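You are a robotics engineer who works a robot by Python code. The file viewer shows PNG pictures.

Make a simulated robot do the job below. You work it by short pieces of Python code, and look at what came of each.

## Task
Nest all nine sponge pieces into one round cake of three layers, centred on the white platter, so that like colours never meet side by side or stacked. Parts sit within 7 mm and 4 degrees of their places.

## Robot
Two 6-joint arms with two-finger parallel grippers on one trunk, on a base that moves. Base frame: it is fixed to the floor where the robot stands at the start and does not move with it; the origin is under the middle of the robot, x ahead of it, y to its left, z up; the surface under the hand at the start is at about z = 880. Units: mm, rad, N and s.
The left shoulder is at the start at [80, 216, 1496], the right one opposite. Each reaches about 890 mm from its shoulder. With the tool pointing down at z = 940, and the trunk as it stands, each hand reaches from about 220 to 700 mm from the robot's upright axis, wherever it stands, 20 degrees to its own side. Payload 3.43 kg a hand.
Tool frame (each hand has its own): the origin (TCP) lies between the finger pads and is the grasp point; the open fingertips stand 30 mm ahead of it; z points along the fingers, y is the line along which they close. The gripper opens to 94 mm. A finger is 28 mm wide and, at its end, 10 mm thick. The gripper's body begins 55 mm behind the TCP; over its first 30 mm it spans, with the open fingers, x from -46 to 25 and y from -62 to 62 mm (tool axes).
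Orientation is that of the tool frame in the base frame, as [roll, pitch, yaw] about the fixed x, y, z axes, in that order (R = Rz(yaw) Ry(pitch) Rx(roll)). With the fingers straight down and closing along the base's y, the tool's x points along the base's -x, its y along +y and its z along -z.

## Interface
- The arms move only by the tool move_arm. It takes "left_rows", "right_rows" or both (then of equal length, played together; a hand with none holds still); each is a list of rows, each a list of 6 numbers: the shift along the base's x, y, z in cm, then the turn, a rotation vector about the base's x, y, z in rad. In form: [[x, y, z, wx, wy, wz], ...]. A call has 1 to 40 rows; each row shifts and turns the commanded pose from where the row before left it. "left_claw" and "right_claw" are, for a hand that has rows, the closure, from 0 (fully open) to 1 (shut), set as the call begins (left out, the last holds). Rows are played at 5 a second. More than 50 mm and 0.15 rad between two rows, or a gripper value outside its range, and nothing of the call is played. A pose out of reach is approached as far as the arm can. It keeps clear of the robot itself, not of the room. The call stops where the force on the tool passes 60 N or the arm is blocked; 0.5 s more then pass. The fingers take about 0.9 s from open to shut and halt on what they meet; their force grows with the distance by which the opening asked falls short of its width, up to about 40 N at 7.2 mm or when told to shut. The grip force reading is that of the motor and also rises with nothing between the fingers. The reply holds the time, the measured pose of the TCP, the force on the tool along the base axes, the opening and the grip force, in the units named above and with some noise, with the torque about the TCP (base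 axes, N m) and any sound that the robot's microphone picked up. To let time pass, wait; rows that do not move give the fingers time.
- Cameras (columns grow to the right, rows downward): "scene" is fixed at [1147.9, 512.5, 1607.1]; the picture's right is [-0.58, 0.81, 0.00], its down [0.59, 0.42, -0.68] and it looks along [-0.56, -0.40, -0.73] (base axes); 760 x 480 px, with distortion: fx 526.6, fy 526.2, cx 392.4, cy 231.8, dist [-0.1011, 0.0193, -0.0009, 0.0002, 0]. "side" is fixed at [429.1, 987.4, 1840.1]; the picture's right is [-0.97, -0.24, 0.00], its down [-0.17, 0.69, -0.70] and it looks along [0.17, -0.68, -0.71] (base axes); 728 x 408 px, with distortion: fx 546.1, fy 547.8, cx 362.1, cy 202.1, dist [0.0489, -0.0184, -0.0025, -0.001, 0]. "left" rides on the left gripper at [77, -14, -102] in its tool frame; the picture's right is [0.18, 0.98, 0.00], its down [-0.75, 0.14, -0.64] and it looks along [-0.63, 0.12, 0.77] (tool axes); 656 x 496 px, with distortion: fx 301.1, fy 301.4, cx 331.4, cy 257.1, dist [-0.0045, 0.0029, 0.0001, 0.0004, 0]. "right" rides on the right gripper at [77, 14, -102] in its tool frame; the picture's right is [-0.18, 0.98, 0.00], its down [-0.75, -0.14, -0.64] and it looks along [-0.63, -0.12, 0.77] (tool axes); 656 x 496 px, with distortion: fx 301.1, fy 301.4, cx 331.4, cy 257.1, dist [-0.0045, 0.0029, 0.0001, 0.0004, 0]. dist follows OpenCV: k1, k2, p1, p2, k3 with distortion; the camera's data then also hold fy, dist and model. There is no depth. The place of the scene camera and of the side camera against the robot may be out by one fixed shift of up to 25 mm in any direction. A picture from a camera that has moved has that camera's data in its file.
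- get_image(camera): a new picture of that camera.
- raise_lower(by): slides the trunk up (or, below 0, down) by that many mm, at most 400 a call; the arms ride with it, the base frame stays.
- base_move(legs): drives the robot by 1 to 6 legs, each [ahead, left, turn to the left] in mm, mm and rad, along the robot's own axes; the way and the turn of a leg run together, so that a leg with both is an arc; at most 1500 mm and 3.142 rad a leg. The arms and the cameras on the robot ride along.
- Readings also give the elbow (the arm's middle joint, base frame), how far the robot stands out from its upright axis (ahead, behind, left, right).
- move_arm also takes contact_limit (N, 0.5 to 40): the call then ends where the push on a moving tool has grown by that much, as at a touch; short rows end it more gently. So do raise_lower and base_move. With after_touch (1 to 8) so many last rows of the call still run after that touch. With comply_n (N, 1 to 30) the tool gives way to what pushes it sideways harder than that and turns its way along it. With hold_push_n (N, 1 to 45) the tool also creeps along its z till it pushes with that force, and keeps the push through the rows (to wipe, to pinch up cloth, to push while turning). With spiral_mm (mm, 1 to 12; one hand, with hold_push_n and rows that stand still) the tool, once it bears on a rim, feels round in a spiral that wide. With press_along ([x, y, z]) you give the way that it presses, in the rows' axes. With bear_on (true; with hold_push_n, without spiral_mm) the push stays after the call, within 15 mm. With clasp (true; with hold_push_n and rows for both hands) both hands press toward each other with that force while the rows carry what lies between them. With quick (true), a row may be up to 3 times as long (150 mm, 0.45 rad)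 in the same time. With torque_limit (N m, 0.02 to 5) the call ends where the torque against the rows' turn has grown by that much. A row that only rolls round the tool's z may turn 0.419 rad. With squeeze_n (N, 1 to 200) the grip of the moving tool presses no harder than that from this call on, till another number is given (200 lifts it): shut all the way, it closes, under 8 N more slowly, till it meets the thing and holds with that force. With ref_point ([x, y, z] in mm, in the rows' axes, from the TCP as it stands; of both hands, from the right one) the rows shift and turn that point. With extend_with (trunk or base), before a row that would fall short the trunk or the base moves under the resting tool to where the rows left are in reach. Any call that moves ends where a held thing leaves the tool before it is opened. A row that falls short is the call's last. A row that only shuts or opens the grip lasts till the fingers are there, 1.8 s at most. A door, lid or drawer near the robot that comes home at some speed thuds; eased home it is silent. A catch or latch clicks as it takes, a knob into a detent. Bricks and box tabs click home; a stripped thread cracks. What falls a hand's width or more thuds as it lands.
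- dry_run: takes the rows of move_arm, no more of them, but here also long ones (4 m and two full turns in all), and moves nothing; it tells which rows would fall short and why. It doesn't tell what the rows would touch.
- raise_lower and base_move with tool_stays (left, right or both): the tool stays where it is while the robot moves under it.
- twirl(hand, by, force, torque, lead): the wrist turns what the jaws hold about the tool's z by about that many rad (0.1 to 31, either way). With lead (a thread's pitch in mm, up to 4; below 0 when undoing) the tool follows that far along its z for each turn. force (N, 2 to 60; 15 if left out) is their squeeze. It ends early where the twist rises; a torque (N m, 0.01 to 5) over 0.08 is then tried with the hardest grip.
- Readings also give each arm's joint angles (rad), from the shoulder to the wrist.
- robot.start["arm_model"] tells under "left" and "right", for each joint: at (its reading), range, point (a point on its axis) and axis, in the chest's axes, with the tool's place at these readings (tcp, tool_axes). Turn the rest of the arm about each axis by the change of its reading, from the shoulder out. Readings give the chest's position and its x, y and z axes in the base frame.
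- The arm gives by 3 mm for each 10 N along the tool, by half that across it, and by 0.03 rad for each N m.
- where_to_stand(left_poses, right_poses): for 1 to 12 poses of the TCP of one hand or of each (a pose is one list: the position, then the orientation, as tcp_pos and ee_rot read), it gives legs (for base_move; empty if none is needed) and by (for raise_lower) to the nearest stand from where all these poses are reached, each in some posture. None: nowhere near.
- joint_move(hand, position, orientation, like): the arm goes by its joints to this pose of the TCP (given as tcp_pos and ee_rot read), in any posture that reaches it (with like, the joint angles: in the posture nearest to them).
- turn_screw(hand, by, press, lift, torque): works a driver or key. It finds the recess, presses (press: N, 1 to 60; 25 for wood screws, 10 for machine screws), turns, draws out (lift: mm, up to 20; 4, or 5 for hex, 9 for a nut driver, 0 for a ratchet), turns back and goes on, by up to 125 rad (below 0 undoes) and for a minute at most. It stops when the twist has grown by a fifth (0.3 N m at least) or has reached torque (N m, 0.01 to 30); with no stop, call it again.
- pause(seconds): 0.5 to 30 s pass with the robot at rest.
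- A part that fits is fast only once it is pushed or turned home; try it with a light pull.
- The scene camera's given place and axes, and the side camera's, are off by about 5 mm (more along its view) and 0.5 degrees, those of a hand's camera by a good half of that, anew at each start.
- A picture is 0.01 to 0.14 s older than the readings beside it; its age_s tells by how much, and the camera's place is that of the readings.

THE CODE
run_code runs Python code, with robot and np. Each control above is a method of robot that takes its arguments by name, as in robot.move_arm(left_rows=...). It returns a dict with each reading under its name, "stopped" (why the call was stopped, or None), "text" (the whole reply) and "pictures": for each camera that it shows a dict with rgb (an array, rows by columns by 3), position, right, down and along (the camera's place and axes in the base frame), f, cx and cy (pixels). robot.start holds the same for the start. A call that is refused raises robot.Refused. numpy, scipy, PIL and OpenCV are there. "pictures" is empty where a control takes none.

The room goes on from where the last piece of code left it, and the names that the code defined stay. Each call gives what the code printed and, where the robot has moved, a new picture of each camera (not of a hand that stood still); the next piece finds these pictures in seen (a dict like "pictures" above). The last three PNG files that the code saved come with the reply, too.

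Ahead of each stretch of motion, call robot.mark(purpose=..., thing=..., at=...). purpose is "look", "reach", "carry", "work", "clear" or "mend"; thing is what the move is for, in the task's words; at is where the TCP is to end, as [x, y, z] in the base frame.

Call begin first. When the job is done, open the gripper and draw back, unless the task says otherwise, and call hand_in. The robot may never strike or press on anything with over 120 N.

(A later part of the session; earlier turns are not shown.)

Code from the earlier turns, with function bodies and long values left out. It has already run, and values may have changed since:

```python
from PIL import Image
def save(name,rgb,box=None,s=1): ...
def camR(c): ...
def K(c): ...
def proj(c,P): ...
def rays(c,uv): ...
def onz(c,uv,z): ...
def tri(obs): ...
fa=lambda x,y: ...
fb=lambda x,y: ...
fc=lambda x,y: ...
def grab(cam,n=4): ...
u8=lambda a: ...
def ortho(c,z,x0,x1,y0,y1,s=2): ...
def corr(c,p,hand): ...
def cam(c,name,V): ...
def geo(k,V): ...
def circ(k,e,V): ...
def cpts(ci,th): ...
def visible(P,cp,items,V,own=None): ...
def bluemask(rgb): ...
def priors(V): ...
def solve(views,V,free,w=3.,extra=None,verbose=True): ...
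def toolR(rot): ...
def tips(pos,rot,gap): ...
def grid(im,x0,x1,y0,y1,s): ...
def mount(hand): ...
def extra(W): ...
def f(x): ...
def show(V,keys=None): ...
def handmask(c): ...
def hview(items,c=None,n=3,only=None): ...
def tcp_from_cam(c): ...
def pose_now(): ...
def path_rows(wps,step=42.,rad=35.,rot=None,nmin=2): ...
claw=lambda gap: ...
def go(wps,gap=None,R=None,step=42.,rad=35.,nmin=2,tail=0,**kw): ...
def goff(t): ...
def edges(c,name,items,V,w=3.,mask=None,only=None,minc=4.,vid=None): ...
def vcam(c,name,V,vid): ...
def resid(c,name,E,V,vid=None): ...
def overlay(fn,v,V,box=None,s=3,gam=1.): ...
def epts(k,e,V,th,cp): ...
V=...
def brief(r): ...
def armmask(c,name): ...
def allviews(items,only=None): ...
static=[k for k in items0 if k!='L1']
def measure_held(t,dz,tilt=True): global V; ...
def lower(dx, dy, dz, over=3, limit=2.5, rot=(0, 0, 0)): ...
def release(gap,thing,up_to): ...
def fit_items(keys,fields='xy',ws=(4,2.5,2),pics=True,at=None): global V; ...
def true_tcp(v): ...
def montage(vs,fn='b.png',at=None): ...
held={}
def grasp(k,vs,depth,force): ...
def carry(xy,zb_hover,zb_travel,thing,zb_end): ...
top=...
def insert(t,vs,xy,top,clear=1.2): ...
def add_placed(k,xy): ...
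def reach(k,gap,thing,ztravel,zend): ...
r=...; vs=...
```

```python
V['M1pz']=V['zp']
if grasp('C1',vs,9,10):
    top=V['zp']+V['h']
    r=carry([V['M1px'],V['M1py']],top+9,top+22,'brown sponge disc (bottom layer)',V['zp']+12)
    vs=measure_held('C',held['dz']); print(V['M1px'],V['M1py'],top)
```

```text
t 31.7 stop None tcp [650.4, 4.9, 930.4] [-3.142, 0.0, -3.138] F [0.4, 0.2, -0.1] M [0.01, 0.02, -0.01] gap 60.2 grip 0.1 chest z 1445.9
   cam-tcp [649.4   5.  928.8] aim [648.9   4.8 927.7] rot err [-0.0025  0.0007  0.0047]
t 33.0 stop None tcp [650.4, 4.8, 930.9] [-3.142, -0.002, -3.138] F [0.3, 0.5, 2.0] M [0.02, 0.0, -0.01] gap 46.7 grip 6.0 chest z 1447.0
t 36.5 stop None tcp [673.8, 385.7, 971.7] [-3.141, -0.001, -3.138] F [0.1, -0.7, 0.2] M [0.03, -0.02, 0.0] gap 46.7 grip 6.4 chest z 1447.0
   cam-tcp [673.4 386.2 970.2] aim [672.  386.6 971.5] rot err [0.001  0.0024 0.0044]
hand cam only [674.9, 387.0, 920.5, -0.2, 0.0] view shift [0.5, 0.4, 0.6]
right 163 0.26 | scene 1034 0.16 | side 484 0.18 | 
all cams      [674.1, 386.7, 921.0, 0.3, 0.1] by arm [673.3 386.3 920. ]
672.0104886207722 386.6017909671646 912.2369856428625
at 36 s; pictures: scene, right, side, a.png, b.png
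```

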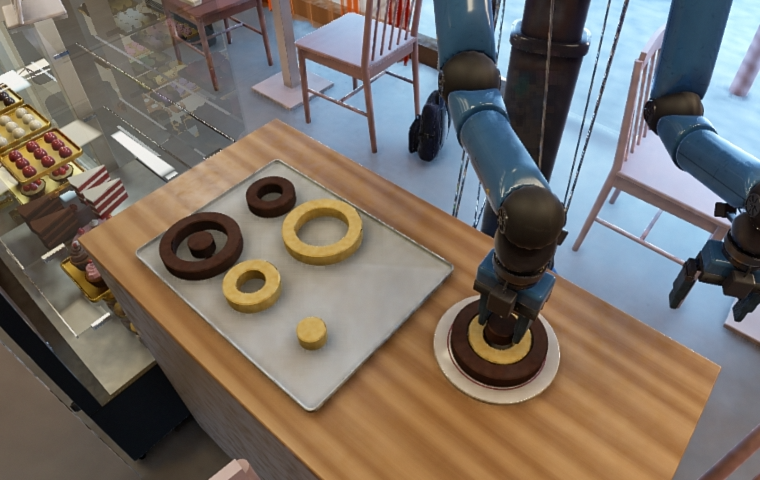

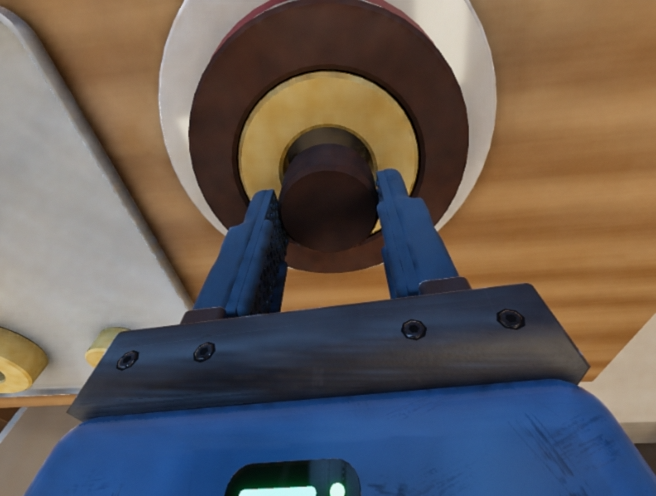

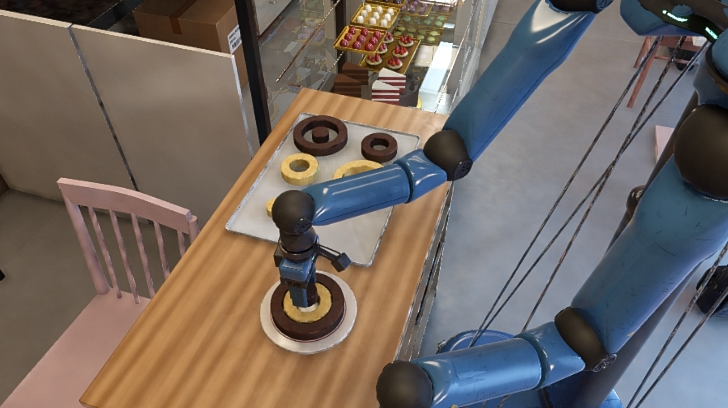

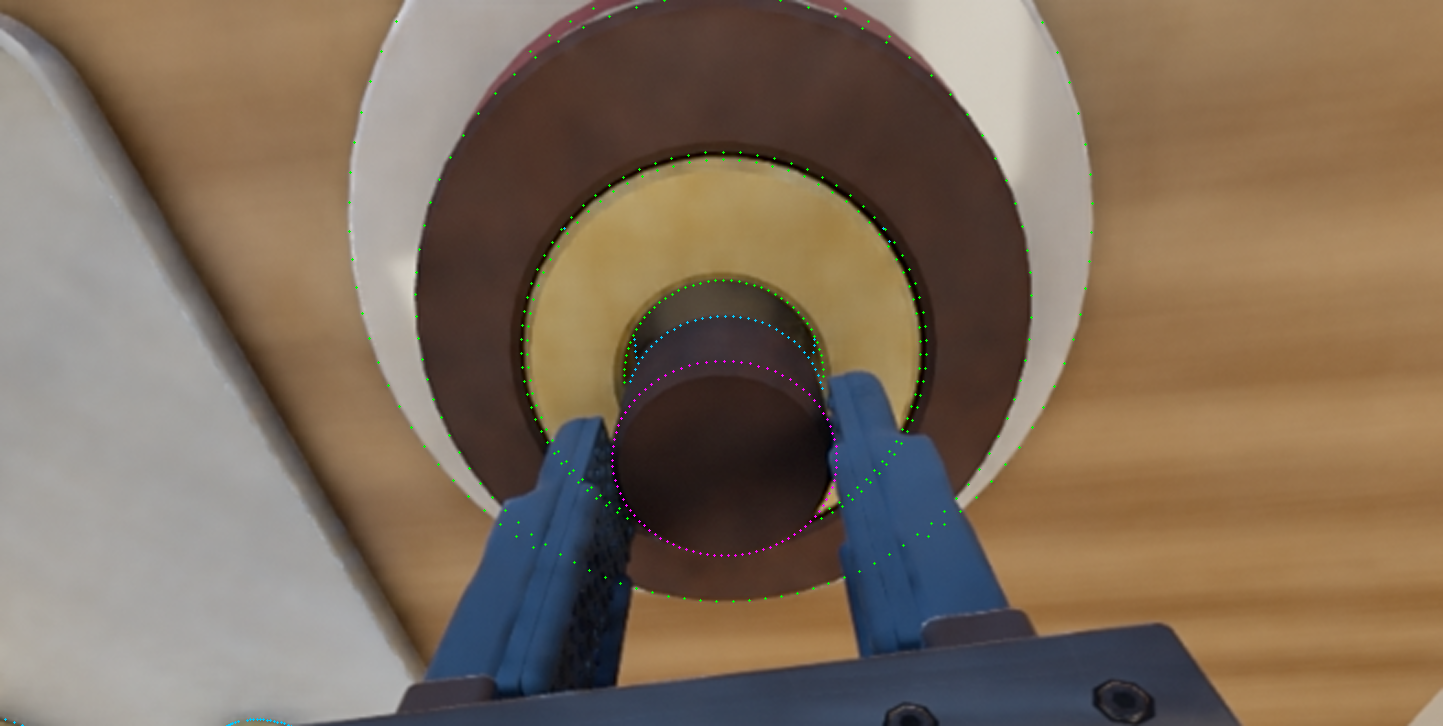

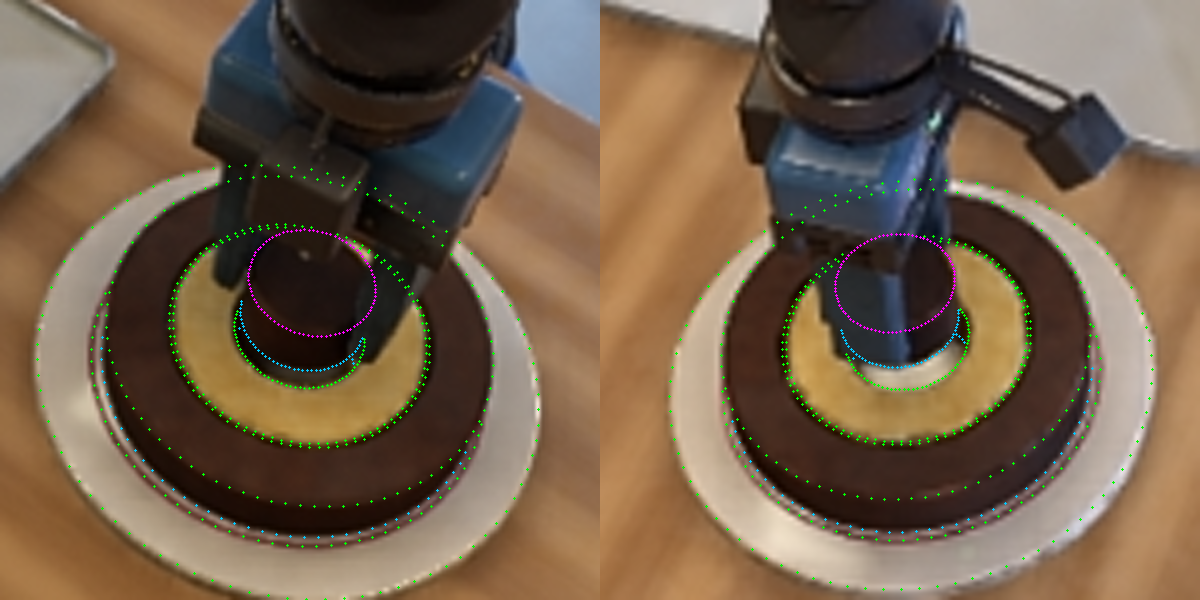

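```python
def seat(t,k,xy,top,gap,thing,up):
    global vs
    r=insert(t,vs,xy,top,clear=4.2)
    vs=measure_held(t,held['dz']); print('tcp',true_tcp(vs[0])[0].round(1))
    if V[t+'hz']>top-11 or np.hypot(V[t+'hx']-xy[0],V[t+'hy']-xy[1])>2.5: return False
    r=release(gap,thing,up)
    add_placed(k,[V[t+'hx'],V[t+'hy']]); z0=V[k+'z']
    vs=fit_items([k],'xyz',ws=(4,3,2)); overlay('c.png',vs[0],V,(0,0,656,330),2.2,.8)
    ok=abs(V[k+'z']-z0)<2.5 and r['right_finger_gap']>gap-4
    if ok: V[k+'z']=z0
    return ok
if seat('C','C1p',[V['M1px'],V['M1py']],top,57,'brown sponge disc (bottom layer)',975):
    r=reach('L2',38,'large yellow sponge ring (middle layer)',975,921)
    vs=fit_items(['L1p','M1p','C1p','L2']); print(true_tcp(vs[0])[0])
```

```text
insert -2.1 -0.1 24.7
t 38.2 stop None tcp [672.6, 386.2, 947.0] [-3.141, -0.001, -3.138] F [0.7, 0.3, 0.0] M [0.01, 0.02, 0.01] gap 46.7 grip 6.9 chest z 1447.0
   cam-tcp [671.9 385.5 946.9]
hand cam only [672.5, 385.9, 896.6, -0.0, 0.0] view shift [0.3, 0.6, 0.2]
right 152 0.22 | scene 1001 0.16 | side 521 0.19 | 
all cams      [672.3, 386.0, 896.9, -0.0, 0.1] by arm [671.9 385.5 896.6]
tcp [672.3 386.2 947.1]
t 39.0 stop None tcp [672.9, 386.4, 947.3] [-3.141, -0.001, -3.138] F [0.6, 0.6, 0.6] M [-0.02, 0.03, 0.0] gap 56.7 grip 0.1 chest z 1447.0
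right 154 0.32 | scene 997 0.16 | side 526 0.19 | 
{'C1p': [673.8, 387.2, 883.9]} view shift [0.2, 0.6, 0.1]
t 42.3 stop None tcp [649.6, -56.7, 957.3] [3.138, 0.0, -3.136] F [0.1, 0.7, -0.3] M [0.01, 0.01, -0.06] gap 39.1 grip 0.1 chest z 1447.0
   cam-tcp [649.2 -54.4 956.5] aim [649.2 -56.7 956. ] rot err [ 0.0023 -0.0018  0.0064]
right 206 0.14 | scene 1089 0.16 | side 973 0.19 | 
{'L1p': [672.2, 386.6], 'M1p': [672.0, 386.4], 'C1p': [672.9, 384.8], 'L2': [649.4, 5.0]} view shift [-0.0, -0.5, -0.3]
[649.16449479 -54.91819606 956.25369985]
at 42 s; pictures: scene, right, side, c.png, b.png, a.png
```

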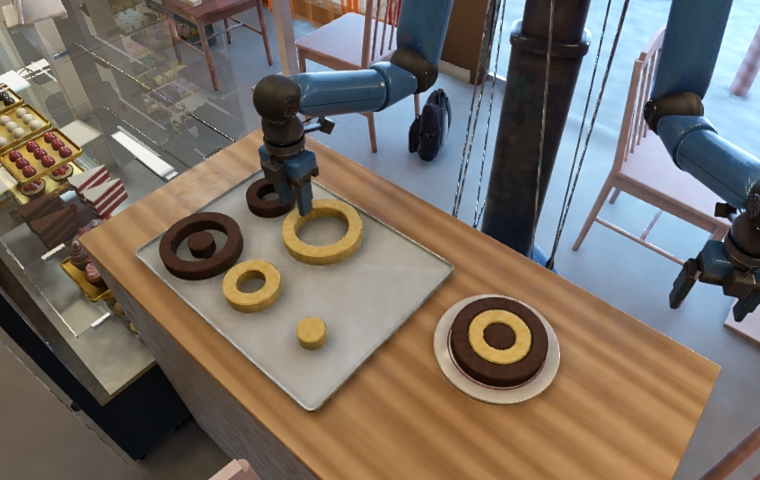

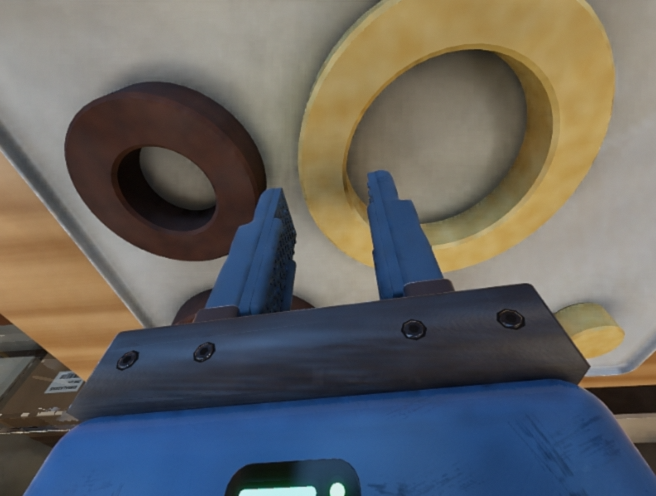

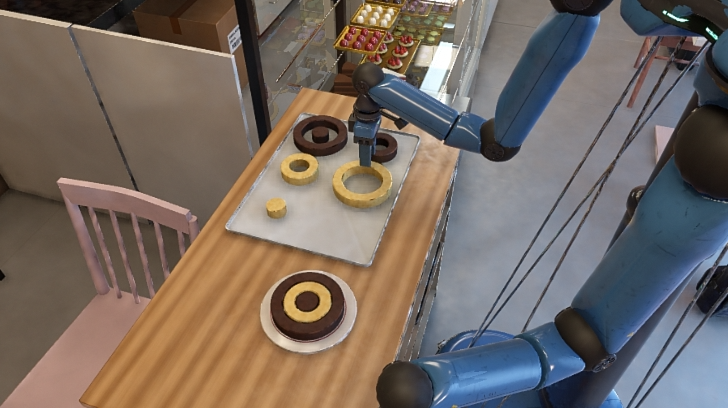

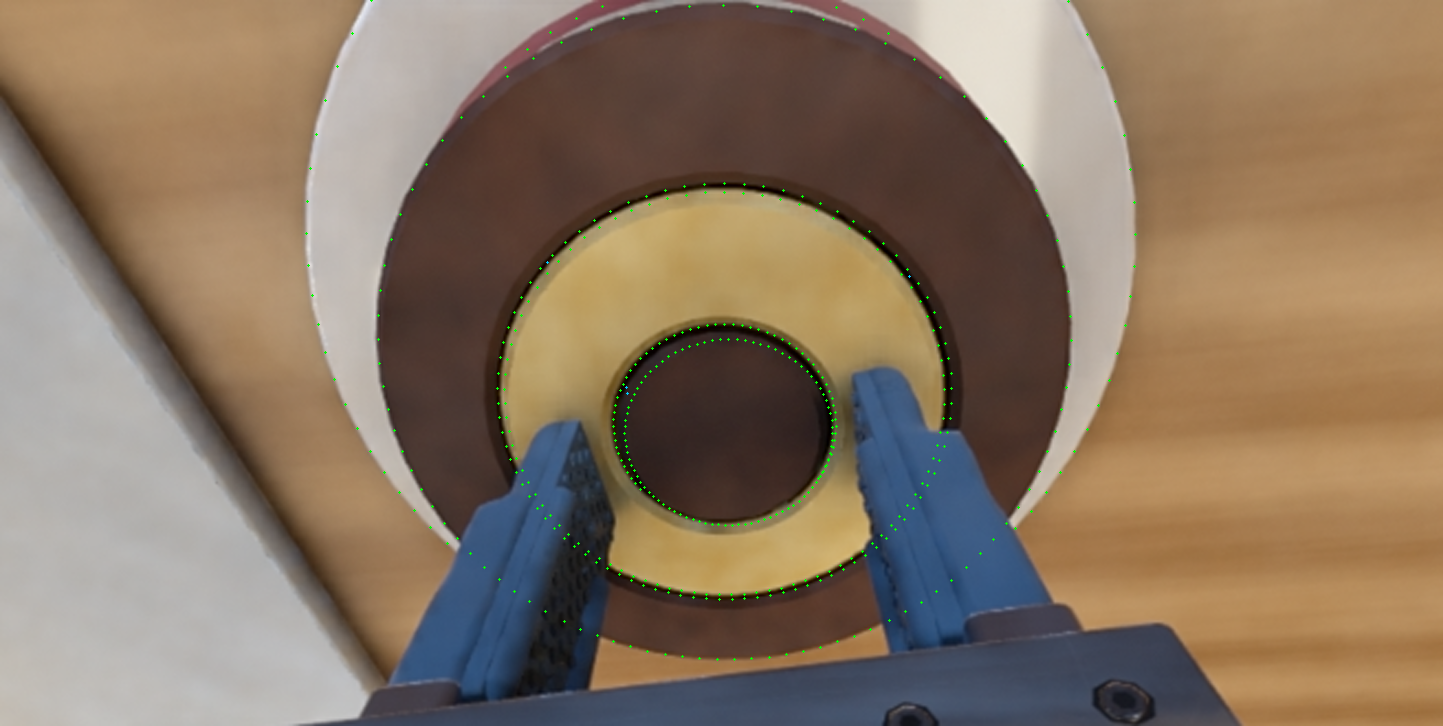

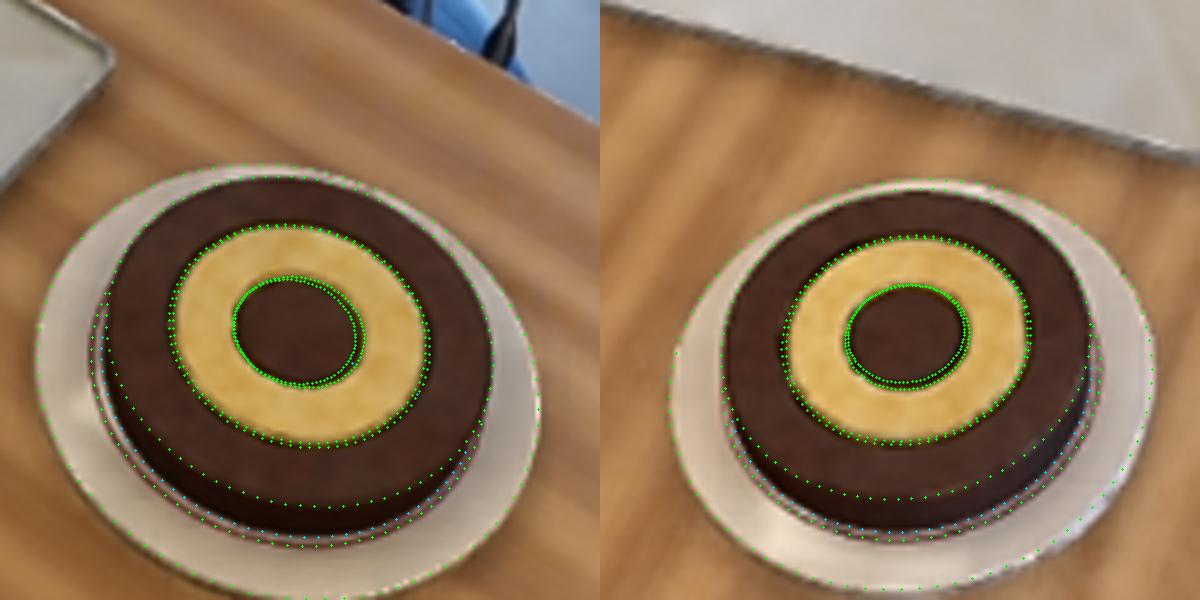

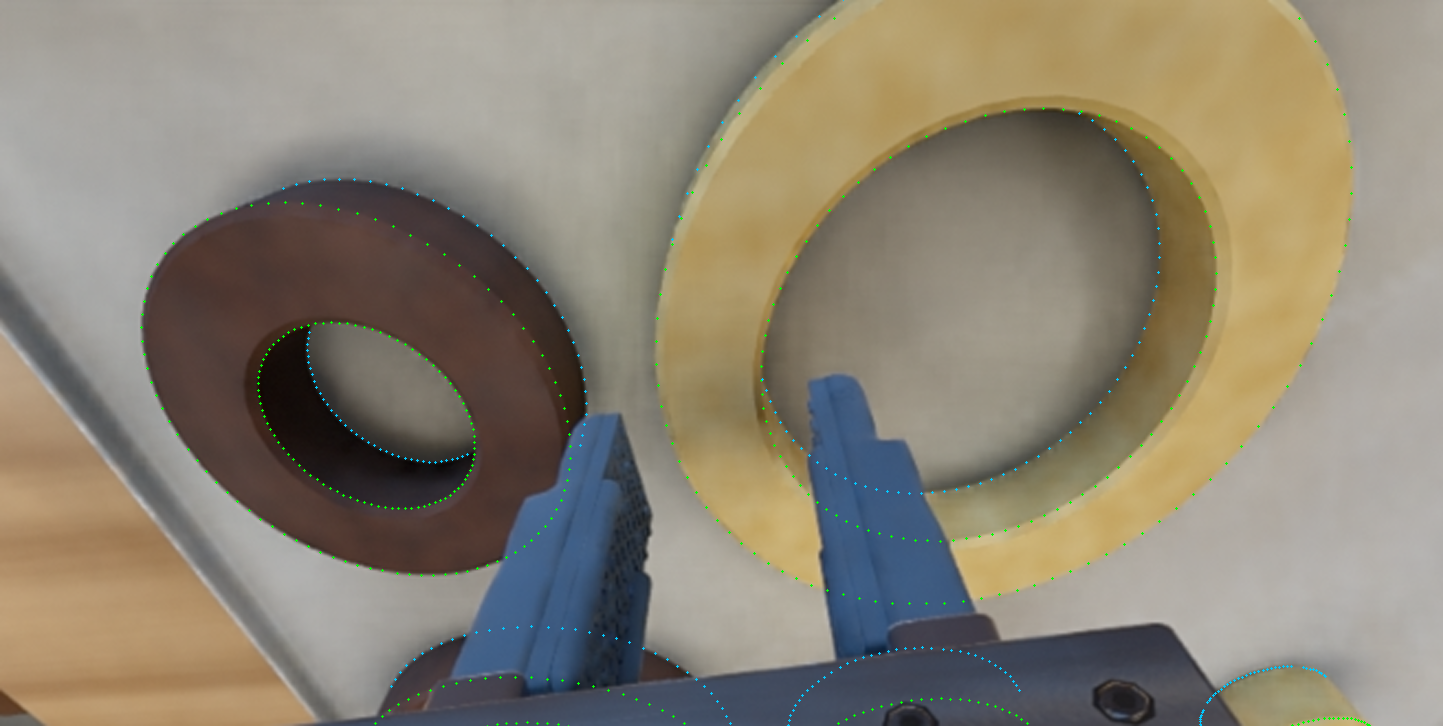

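```python
V.update(C1px=672.3,C1py=386.1)
if grasp('L2',vs,18,12):
    top=V['zp']+V['h']
    r=carry([V['Px'],V['Py']],top+13,top+24,'large yellow sponge ring (middle layer)',top)
    vs=measure_held('L',held['dz']); print(V['L1px'],V['L1py'],top)
```

```text
t 43.5 stop None tcp [649.6, -59.4, 921.8] [3.138, 0.0, -3.136] F [0.5, 0.2, -0.5] M [-0.02, -0.01, 0.02] gap 39.1 grip 0.1 chest z 1447.0
   cam-tcp [650.3 -58.  920.5] aim [649.4 -56.1 920. ] rot err [ 0.0023 -0.0014  0.0056]
t 45.1 stop None tcp [649.8, -59.8, 921.6] [3.14, 0.0, -3.136] F [-1.7, -0.3, 3.2] M [-0.12, 0.08, 0.02] gap 25.7 grip 12.1 chest z 1447.0
t 48.6 stop None tcp [672.0, 323.3, 966.4] [3.141, 0.002, -3.137] F [-0.6, 0.2, -1.6] M [-0.07, 0.01, -0.03] gap 25.2 grip 11.5 chest z 1447.0
   cam-tcp [670.7 325.2 967.3] aim [672.1 324.  966.6] rot err [ 0.0002 -0.0005  0.0047]
hand cam only [670.2, 386.4, 926.7, -0.3, 0.7] view shift [0.3, -0.3, -0.7]
right 207 0.24 | scene 923 0.17 | side 544 0.22 | 
all cams      [670.6, 386.5, 926.0, -0.4, 0.1] by arm [670.4 386.9 926. ]
672.2189749722938 386.5863489176704 912.2369856428625
at 49 s; pictures: scene, right, side, a.png, b.png
```

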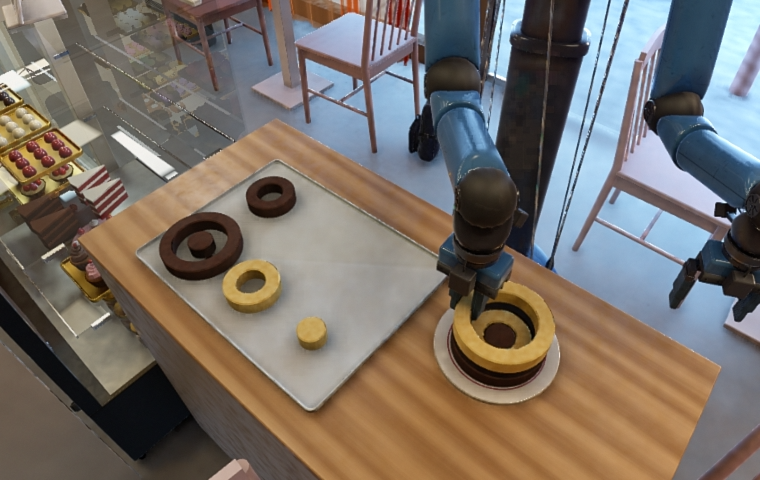

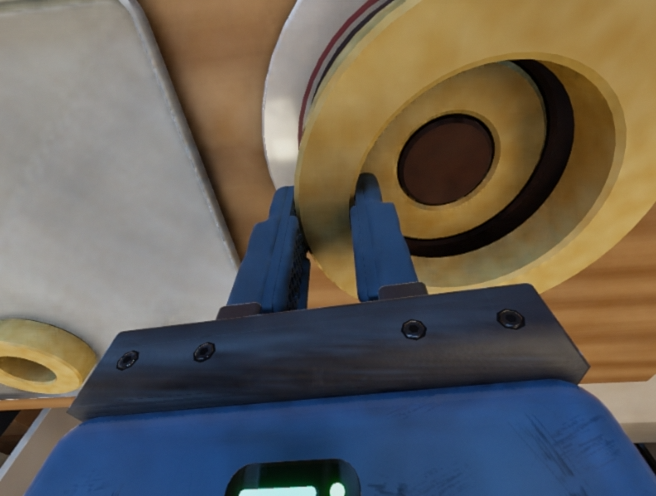

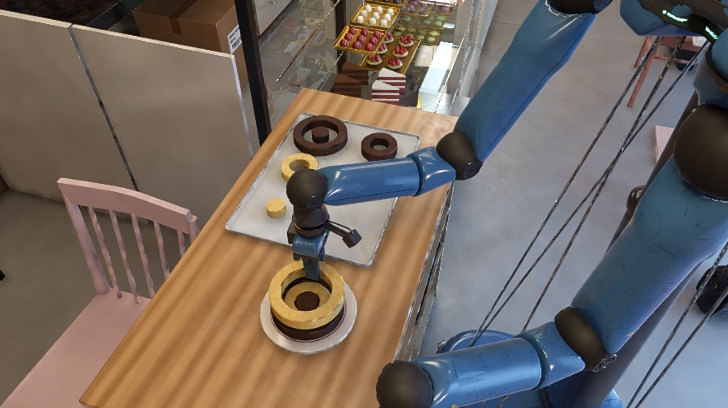

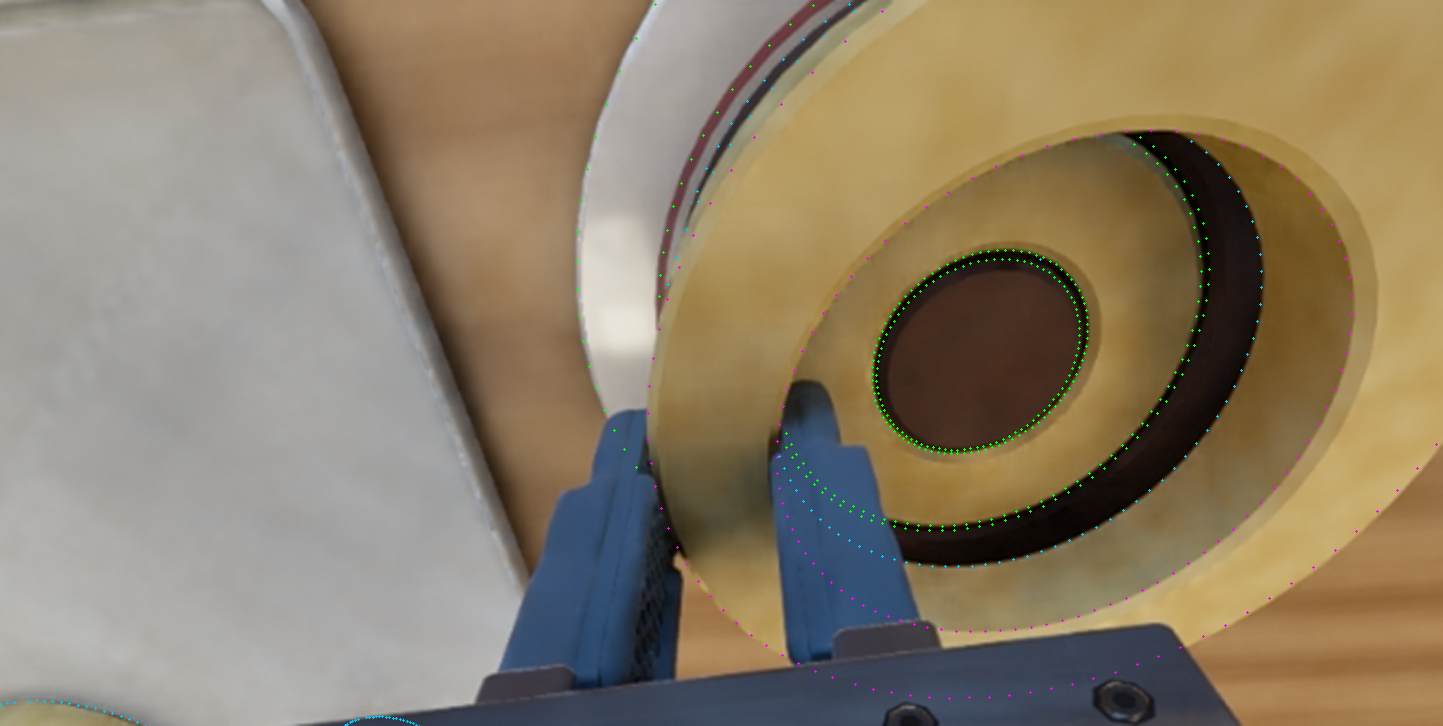

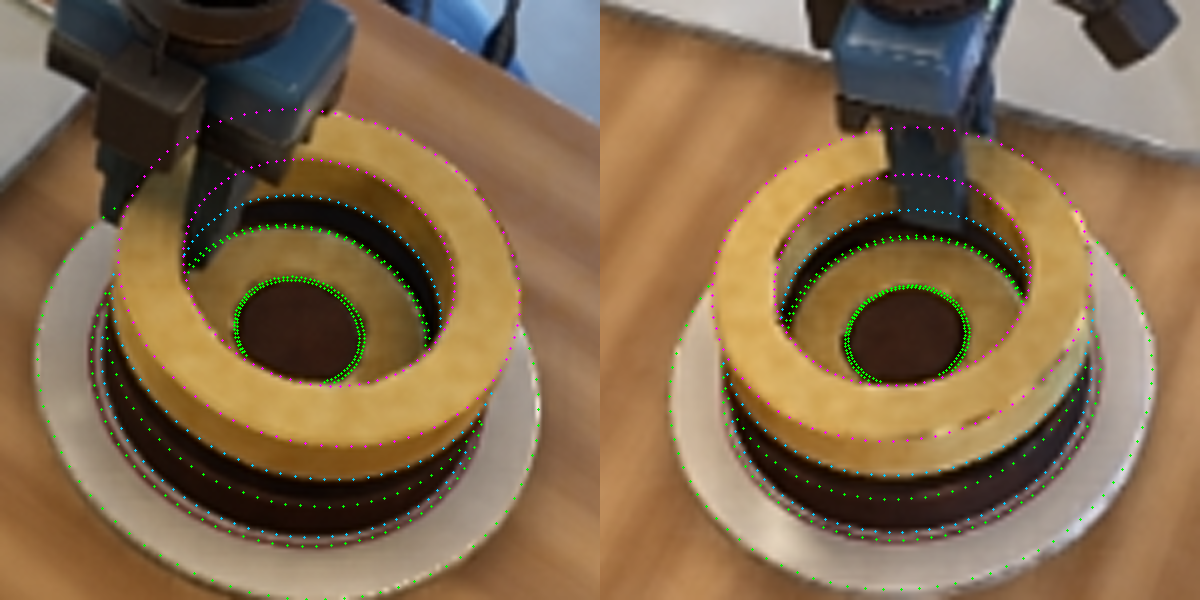

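```python
def setdown(k,xy,top,thing,up):
    global vs
    r=lower(xy[0]-V['Lhx'],xy[1]-V['Lhy'],V['Lhz']-top-1,over=5)
    vs=measure_held('L',held['dz']); print('tcp',true_tcp(vs[0])[0].round(1))
    if not r['stopped'] or abs(V['Lhz']-top)>3.5 or np.hypot(V['Lhx']-xy[0],V['Lhy']-xy[1])>2.5: return False
    r=release(40,thing,up)
    add_placed(k,[V['Lhx'],V['Lhy']])
    vs=fit_items([k],'xyz',ws=(4,3,2)); overlay('c.png',vs[0],V,(0,0,656,330),2.2,.8)
    return r['right_finger_gap']>36
if setdown('L2p',[672.2,385.8],top,'large yellow sponge ring (middle layer)',1000):
    r=reach('M2',40,'brown middle sponge ring (middle layer)',1000,928)
    vs=fit_items(['L2p'],'xyz',pics=False)
    vs=fit_items(['L1p','L2p','M2']); print(true_tcp(vs[0])[0])
```

```text
t 51.0 stop stopped in row 9 (right hand): the force on the tool changed by as much as was asked; the commanded pose now lies on the row's line, as far along as the tool got tcp [673.2, 323.1, 952.7] [3.141, 0.002, -3.137] F [0.2, -0.2, -1.1] M [-0.06, -0.01, -0.02] gap 25.2 grip 11.5 chest z 1446.9
   cam-tcp [673.7 324.2 951.9]
hand cam only [673.0, 386.3, 911.9, 0.0, -0.0] view shift [-0.2, 0.3, -0.2]
right 173 0.16 | scene 872 0.16 | side 540 0.24 | 
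all cams      [672.9, 386.4, 911.8, 0.1, 0.1] by arm [673.4 385.9 910.5]
tcp [673.5 324.6 951.7]
t 51.7 stop None tcp [674.1, 323.5, 953.3] [3.141, 0.002, -3.137] F [0.0, 0.4, 1.0] M [0.03, 0.01, 0.01] gap 40.4 grip 0.0 chest z 1447.0
right 190 0.19 | scene 876 0.17 | side 546 0.24 | 
{'L2p': [672.7, 386.2, 911.8]} view shift [0.3, -0.0, -0.0]
t 55.3 stop None tcp [638.0, -176.2, 956.7] [3.139, 0.0, -3.137] F [-0.2, 0.2, -0.5] M [0.03, -0.02, -0.01] gap 40.4 grip 0.1 chest z 1447.0
   cam-tcp [ 638.3 -178.   956.7] aim [ 637.7 -176.6  956. ] rot err [ 0.0005 -0.0002  0.0065]
right 48 0.66 | scene 923 0.17 | side 861 0.2 | 
{'L2p': [672.6, 386.4, 911.7]} view shift [-0.1, 0.4, 0.1]
right 61 0.27 | scene 938 0.17 | side 861 0.2 | 
{'L1p': [672.1, 386.2], 'L2p': [672.6, 386.4], 'M2': [637.7, -142.2]} view shift [-0.3, 0.7, -0.0]
[ 637.97490344 -177.1702709   956.65382311]
at 55 s; pictures: scene, right, side, c.png, b.png, a.png
```

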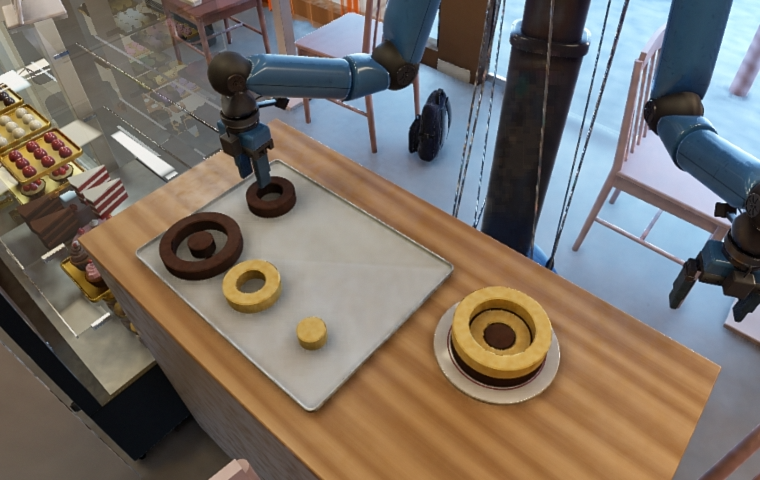

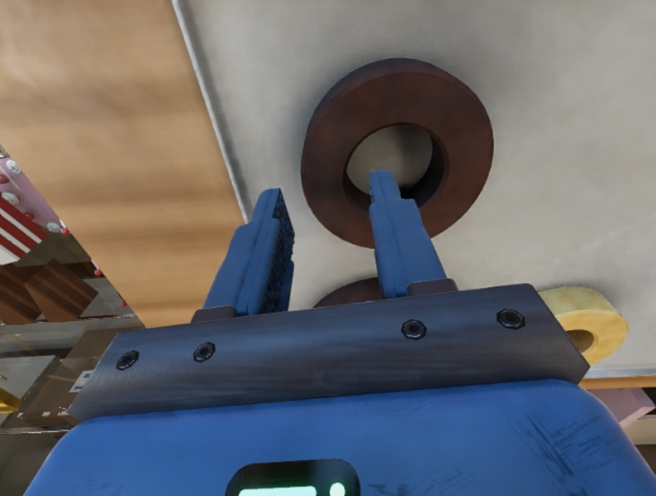

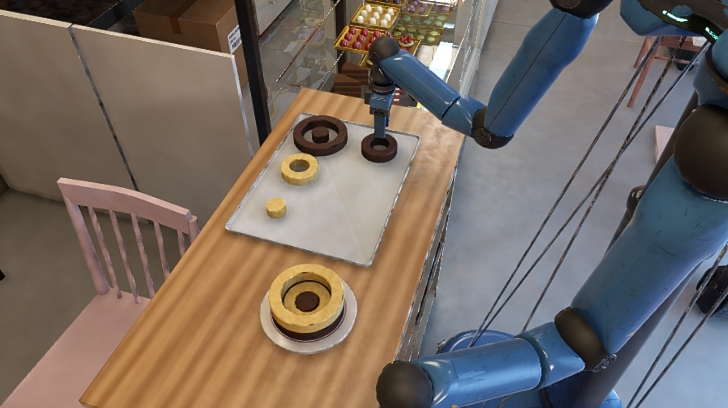

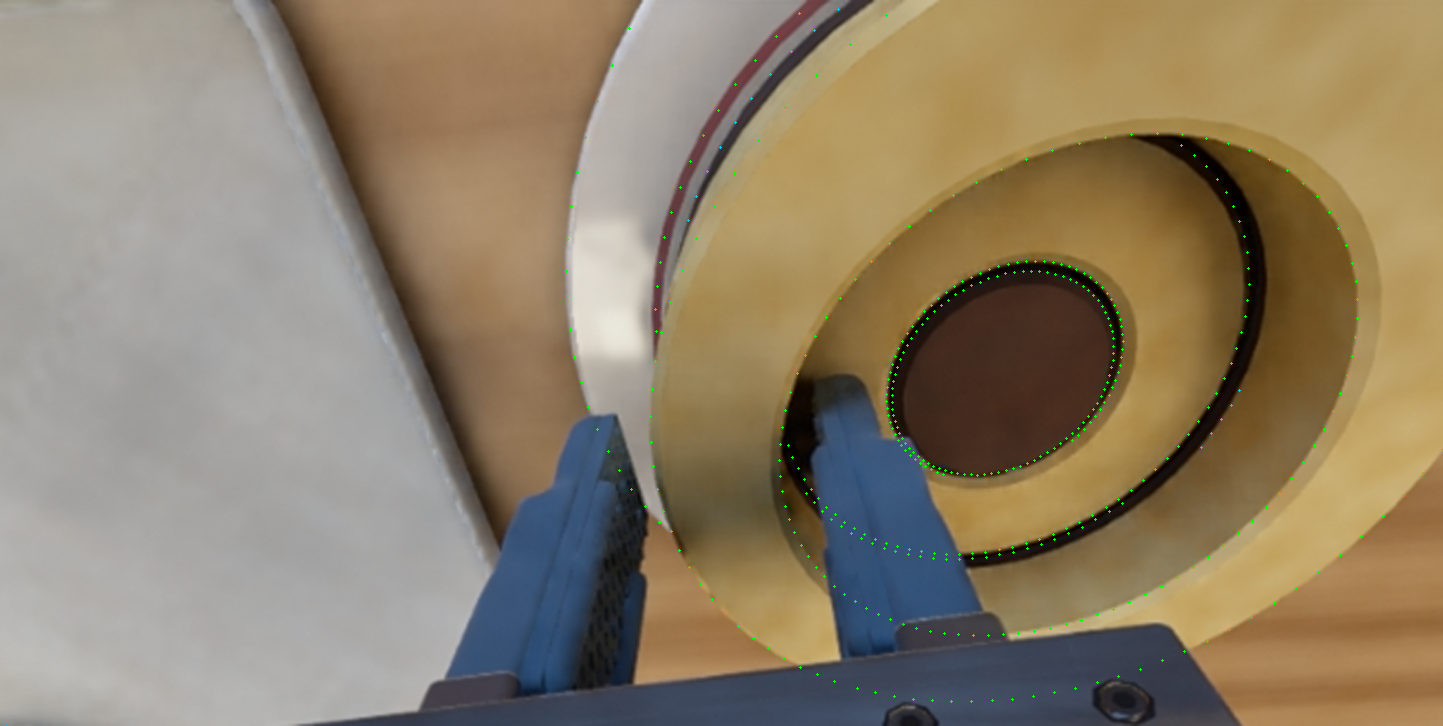

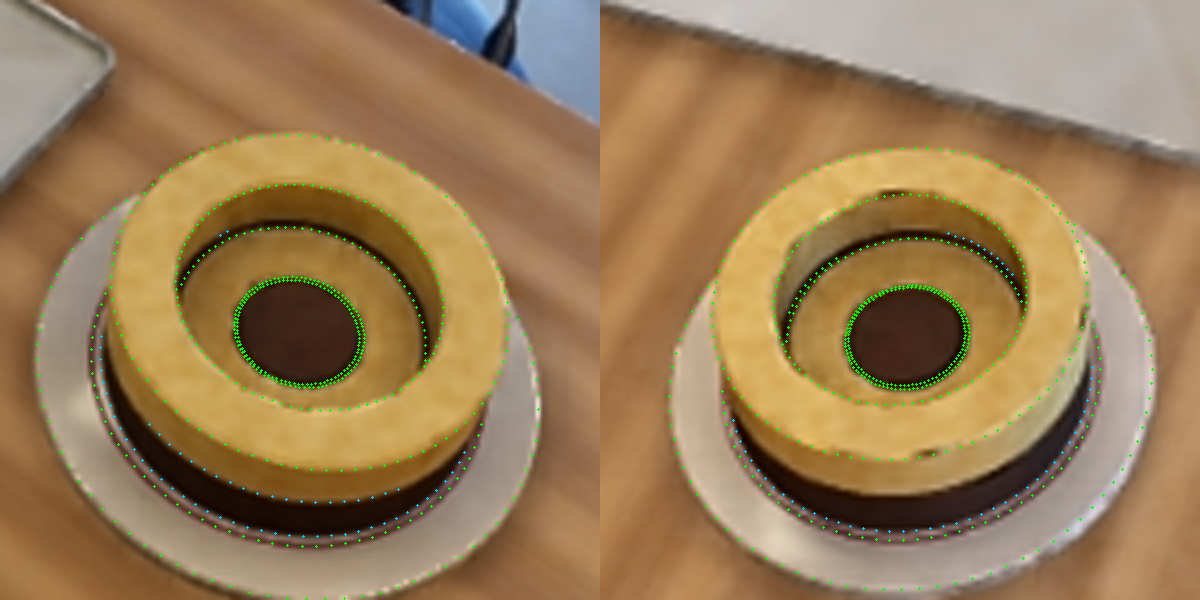

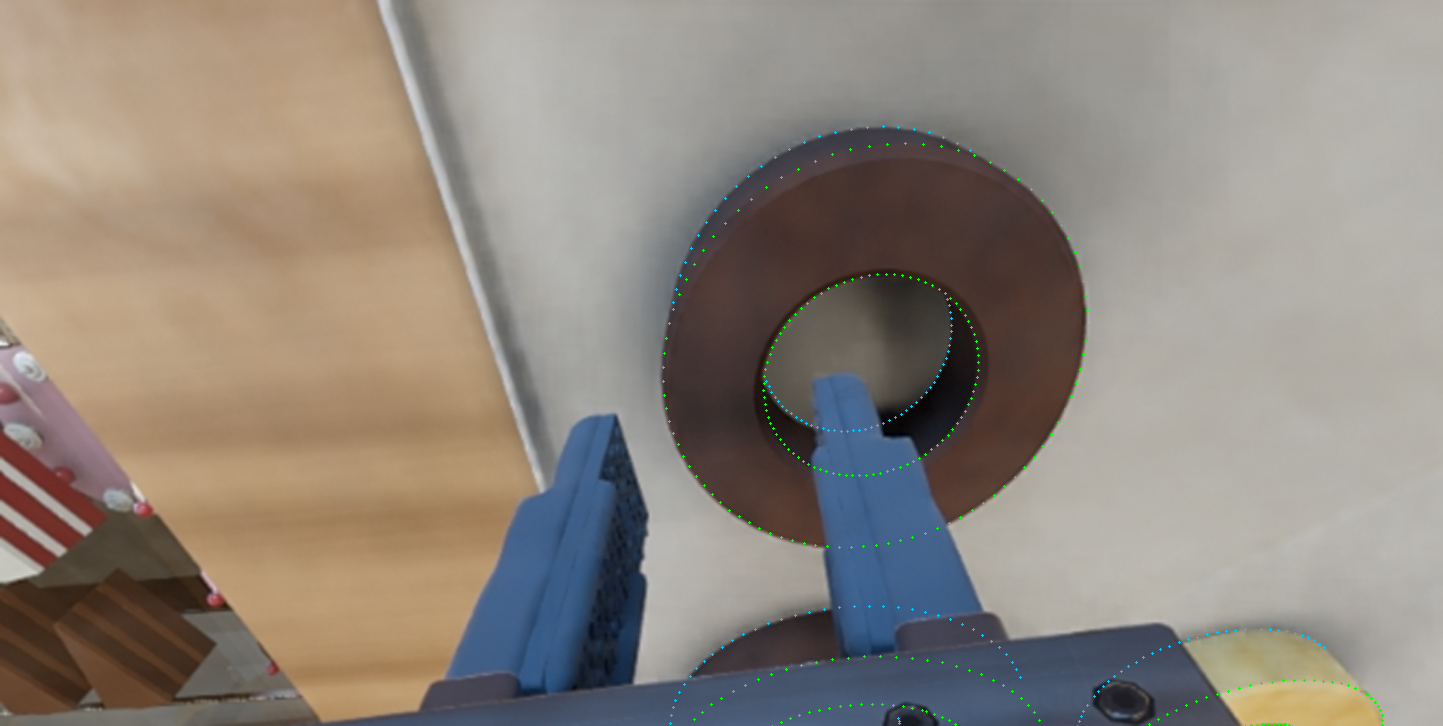

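```python
PITCH=28.0
def add_placed(k,xy):
    V.update({k+'x':xy[0],k+'y':xy[1],k+'z':V['zp']+(int(k[1])-1)*PITCH}); static.append(k)
def carry(xy,zb_hover,zb_travel,thing,zb_end):
    t,dz=held['t'],held['dz']; p,_=pose_now(); q=np.array([xy[0],xy[1]-goff(t),zb_hover+dz])
    z1=V['zt']+V['h']+22+dz; z2=max(zb_travel+dz,z1)
    d=q[:2]-p[:2]; L=np.linalg.norm(d); back=V['Lo']+V[t+'o']+5
    for bow in (0,20,40):
        wps=[[p[0],p[1],z1],[*(q[:2]-d/L*back+[bow,0]),z2],[q[0],q[1],z2],q]
        txt=robot.dry_run(right_rows=path_rows([p]+wps,36,18))['text']; print(bow,txt)
        if txt.startswith('every row'):
            robot.mark(purpose='carry',thing=thing,at=[q[0],q[1],zb_end+dz])
            return go(wps,rad=18,step=36)
    raise RuntimeError('carry out of reach')
if grasp('M2',vs,10,11):
    top=V['L2pz']+V['h']
    r=carry([V['L2px'],V['L2py']],top+10,top+22,'brown middle sponge ring (middle layer)',V['L2pz']+13)
    vs=measure_held('M',held['dz']); print(V['L2px'],V['L2py'],top)
```

```text
t 56.7 stop None tcp [637.0, -177.3, 927.9] [3.141, 0.002, -3.137] F [0.4, -0.3, 0.0] M [0.03, -0.01, -0.01] gap 40.4 grip 0.1 chest z 1447.0
   cam-tcp [ 636.7 -176.3  927.2] aim [ 638.  -178.   927.8] rot err [-0.001  -0.0016  0.0047]
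t 58.2 stop None tcp [639.0, -176.9, 929.2] [3.141, 0.0, -3.137] F [-0.3, -0.4, 0.0] M [-0.02, -0.01, -0.02] gap 27.3 grip 7.1 chest z 1447.0
0 right hand would fall short: row 8, 12 (row 8: joint 5 at its end (1 is at the shoulder); short by 23.0 mm and 0.0 rad; another posture of the arm reaches the last pose; with extend_with the robot looks for a place from which the rows are in reach)
20 right hand would fall short: row 10 (row 10: joint 5 at its end (1 is at the shoulder); short by 35.0 mm and 0.0 rad; another posture of the arm reaches the last pose; with extend_with the robot looks for a place from which the rows are in reach)
40 every row is in reach
t 62.4 stop None tcp [673.1, 351.1, 998.2] [3.141, 0.0, -3.139] F [0.3, 0.4, 0.0] M [-0.01, 0.0, -0.02] gap 27.3 grip 7.5 chest z 1447.0
   cam-tcp [672.3 350.2 997.9] aim [672.6 351.5 999.5] rot err [-0.0002 -0.0007  0.0035]
hand cam only [673.5, 385.6, 950.0, 0.2, -0.0] view shift [-0.0, 0.4, -0.3]
right 187 0.25 | scene 731 0.15 | side 400 0.19 | 
all cams      [673.5, 385.9, 950.0, -0.4, -0.5] by arm [672.2 385.2 948.5]
672.6339680120786 386.4099439707732 940.1399590892252
at 62 s; pictures: scene, right, side, a.png, b.png
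```

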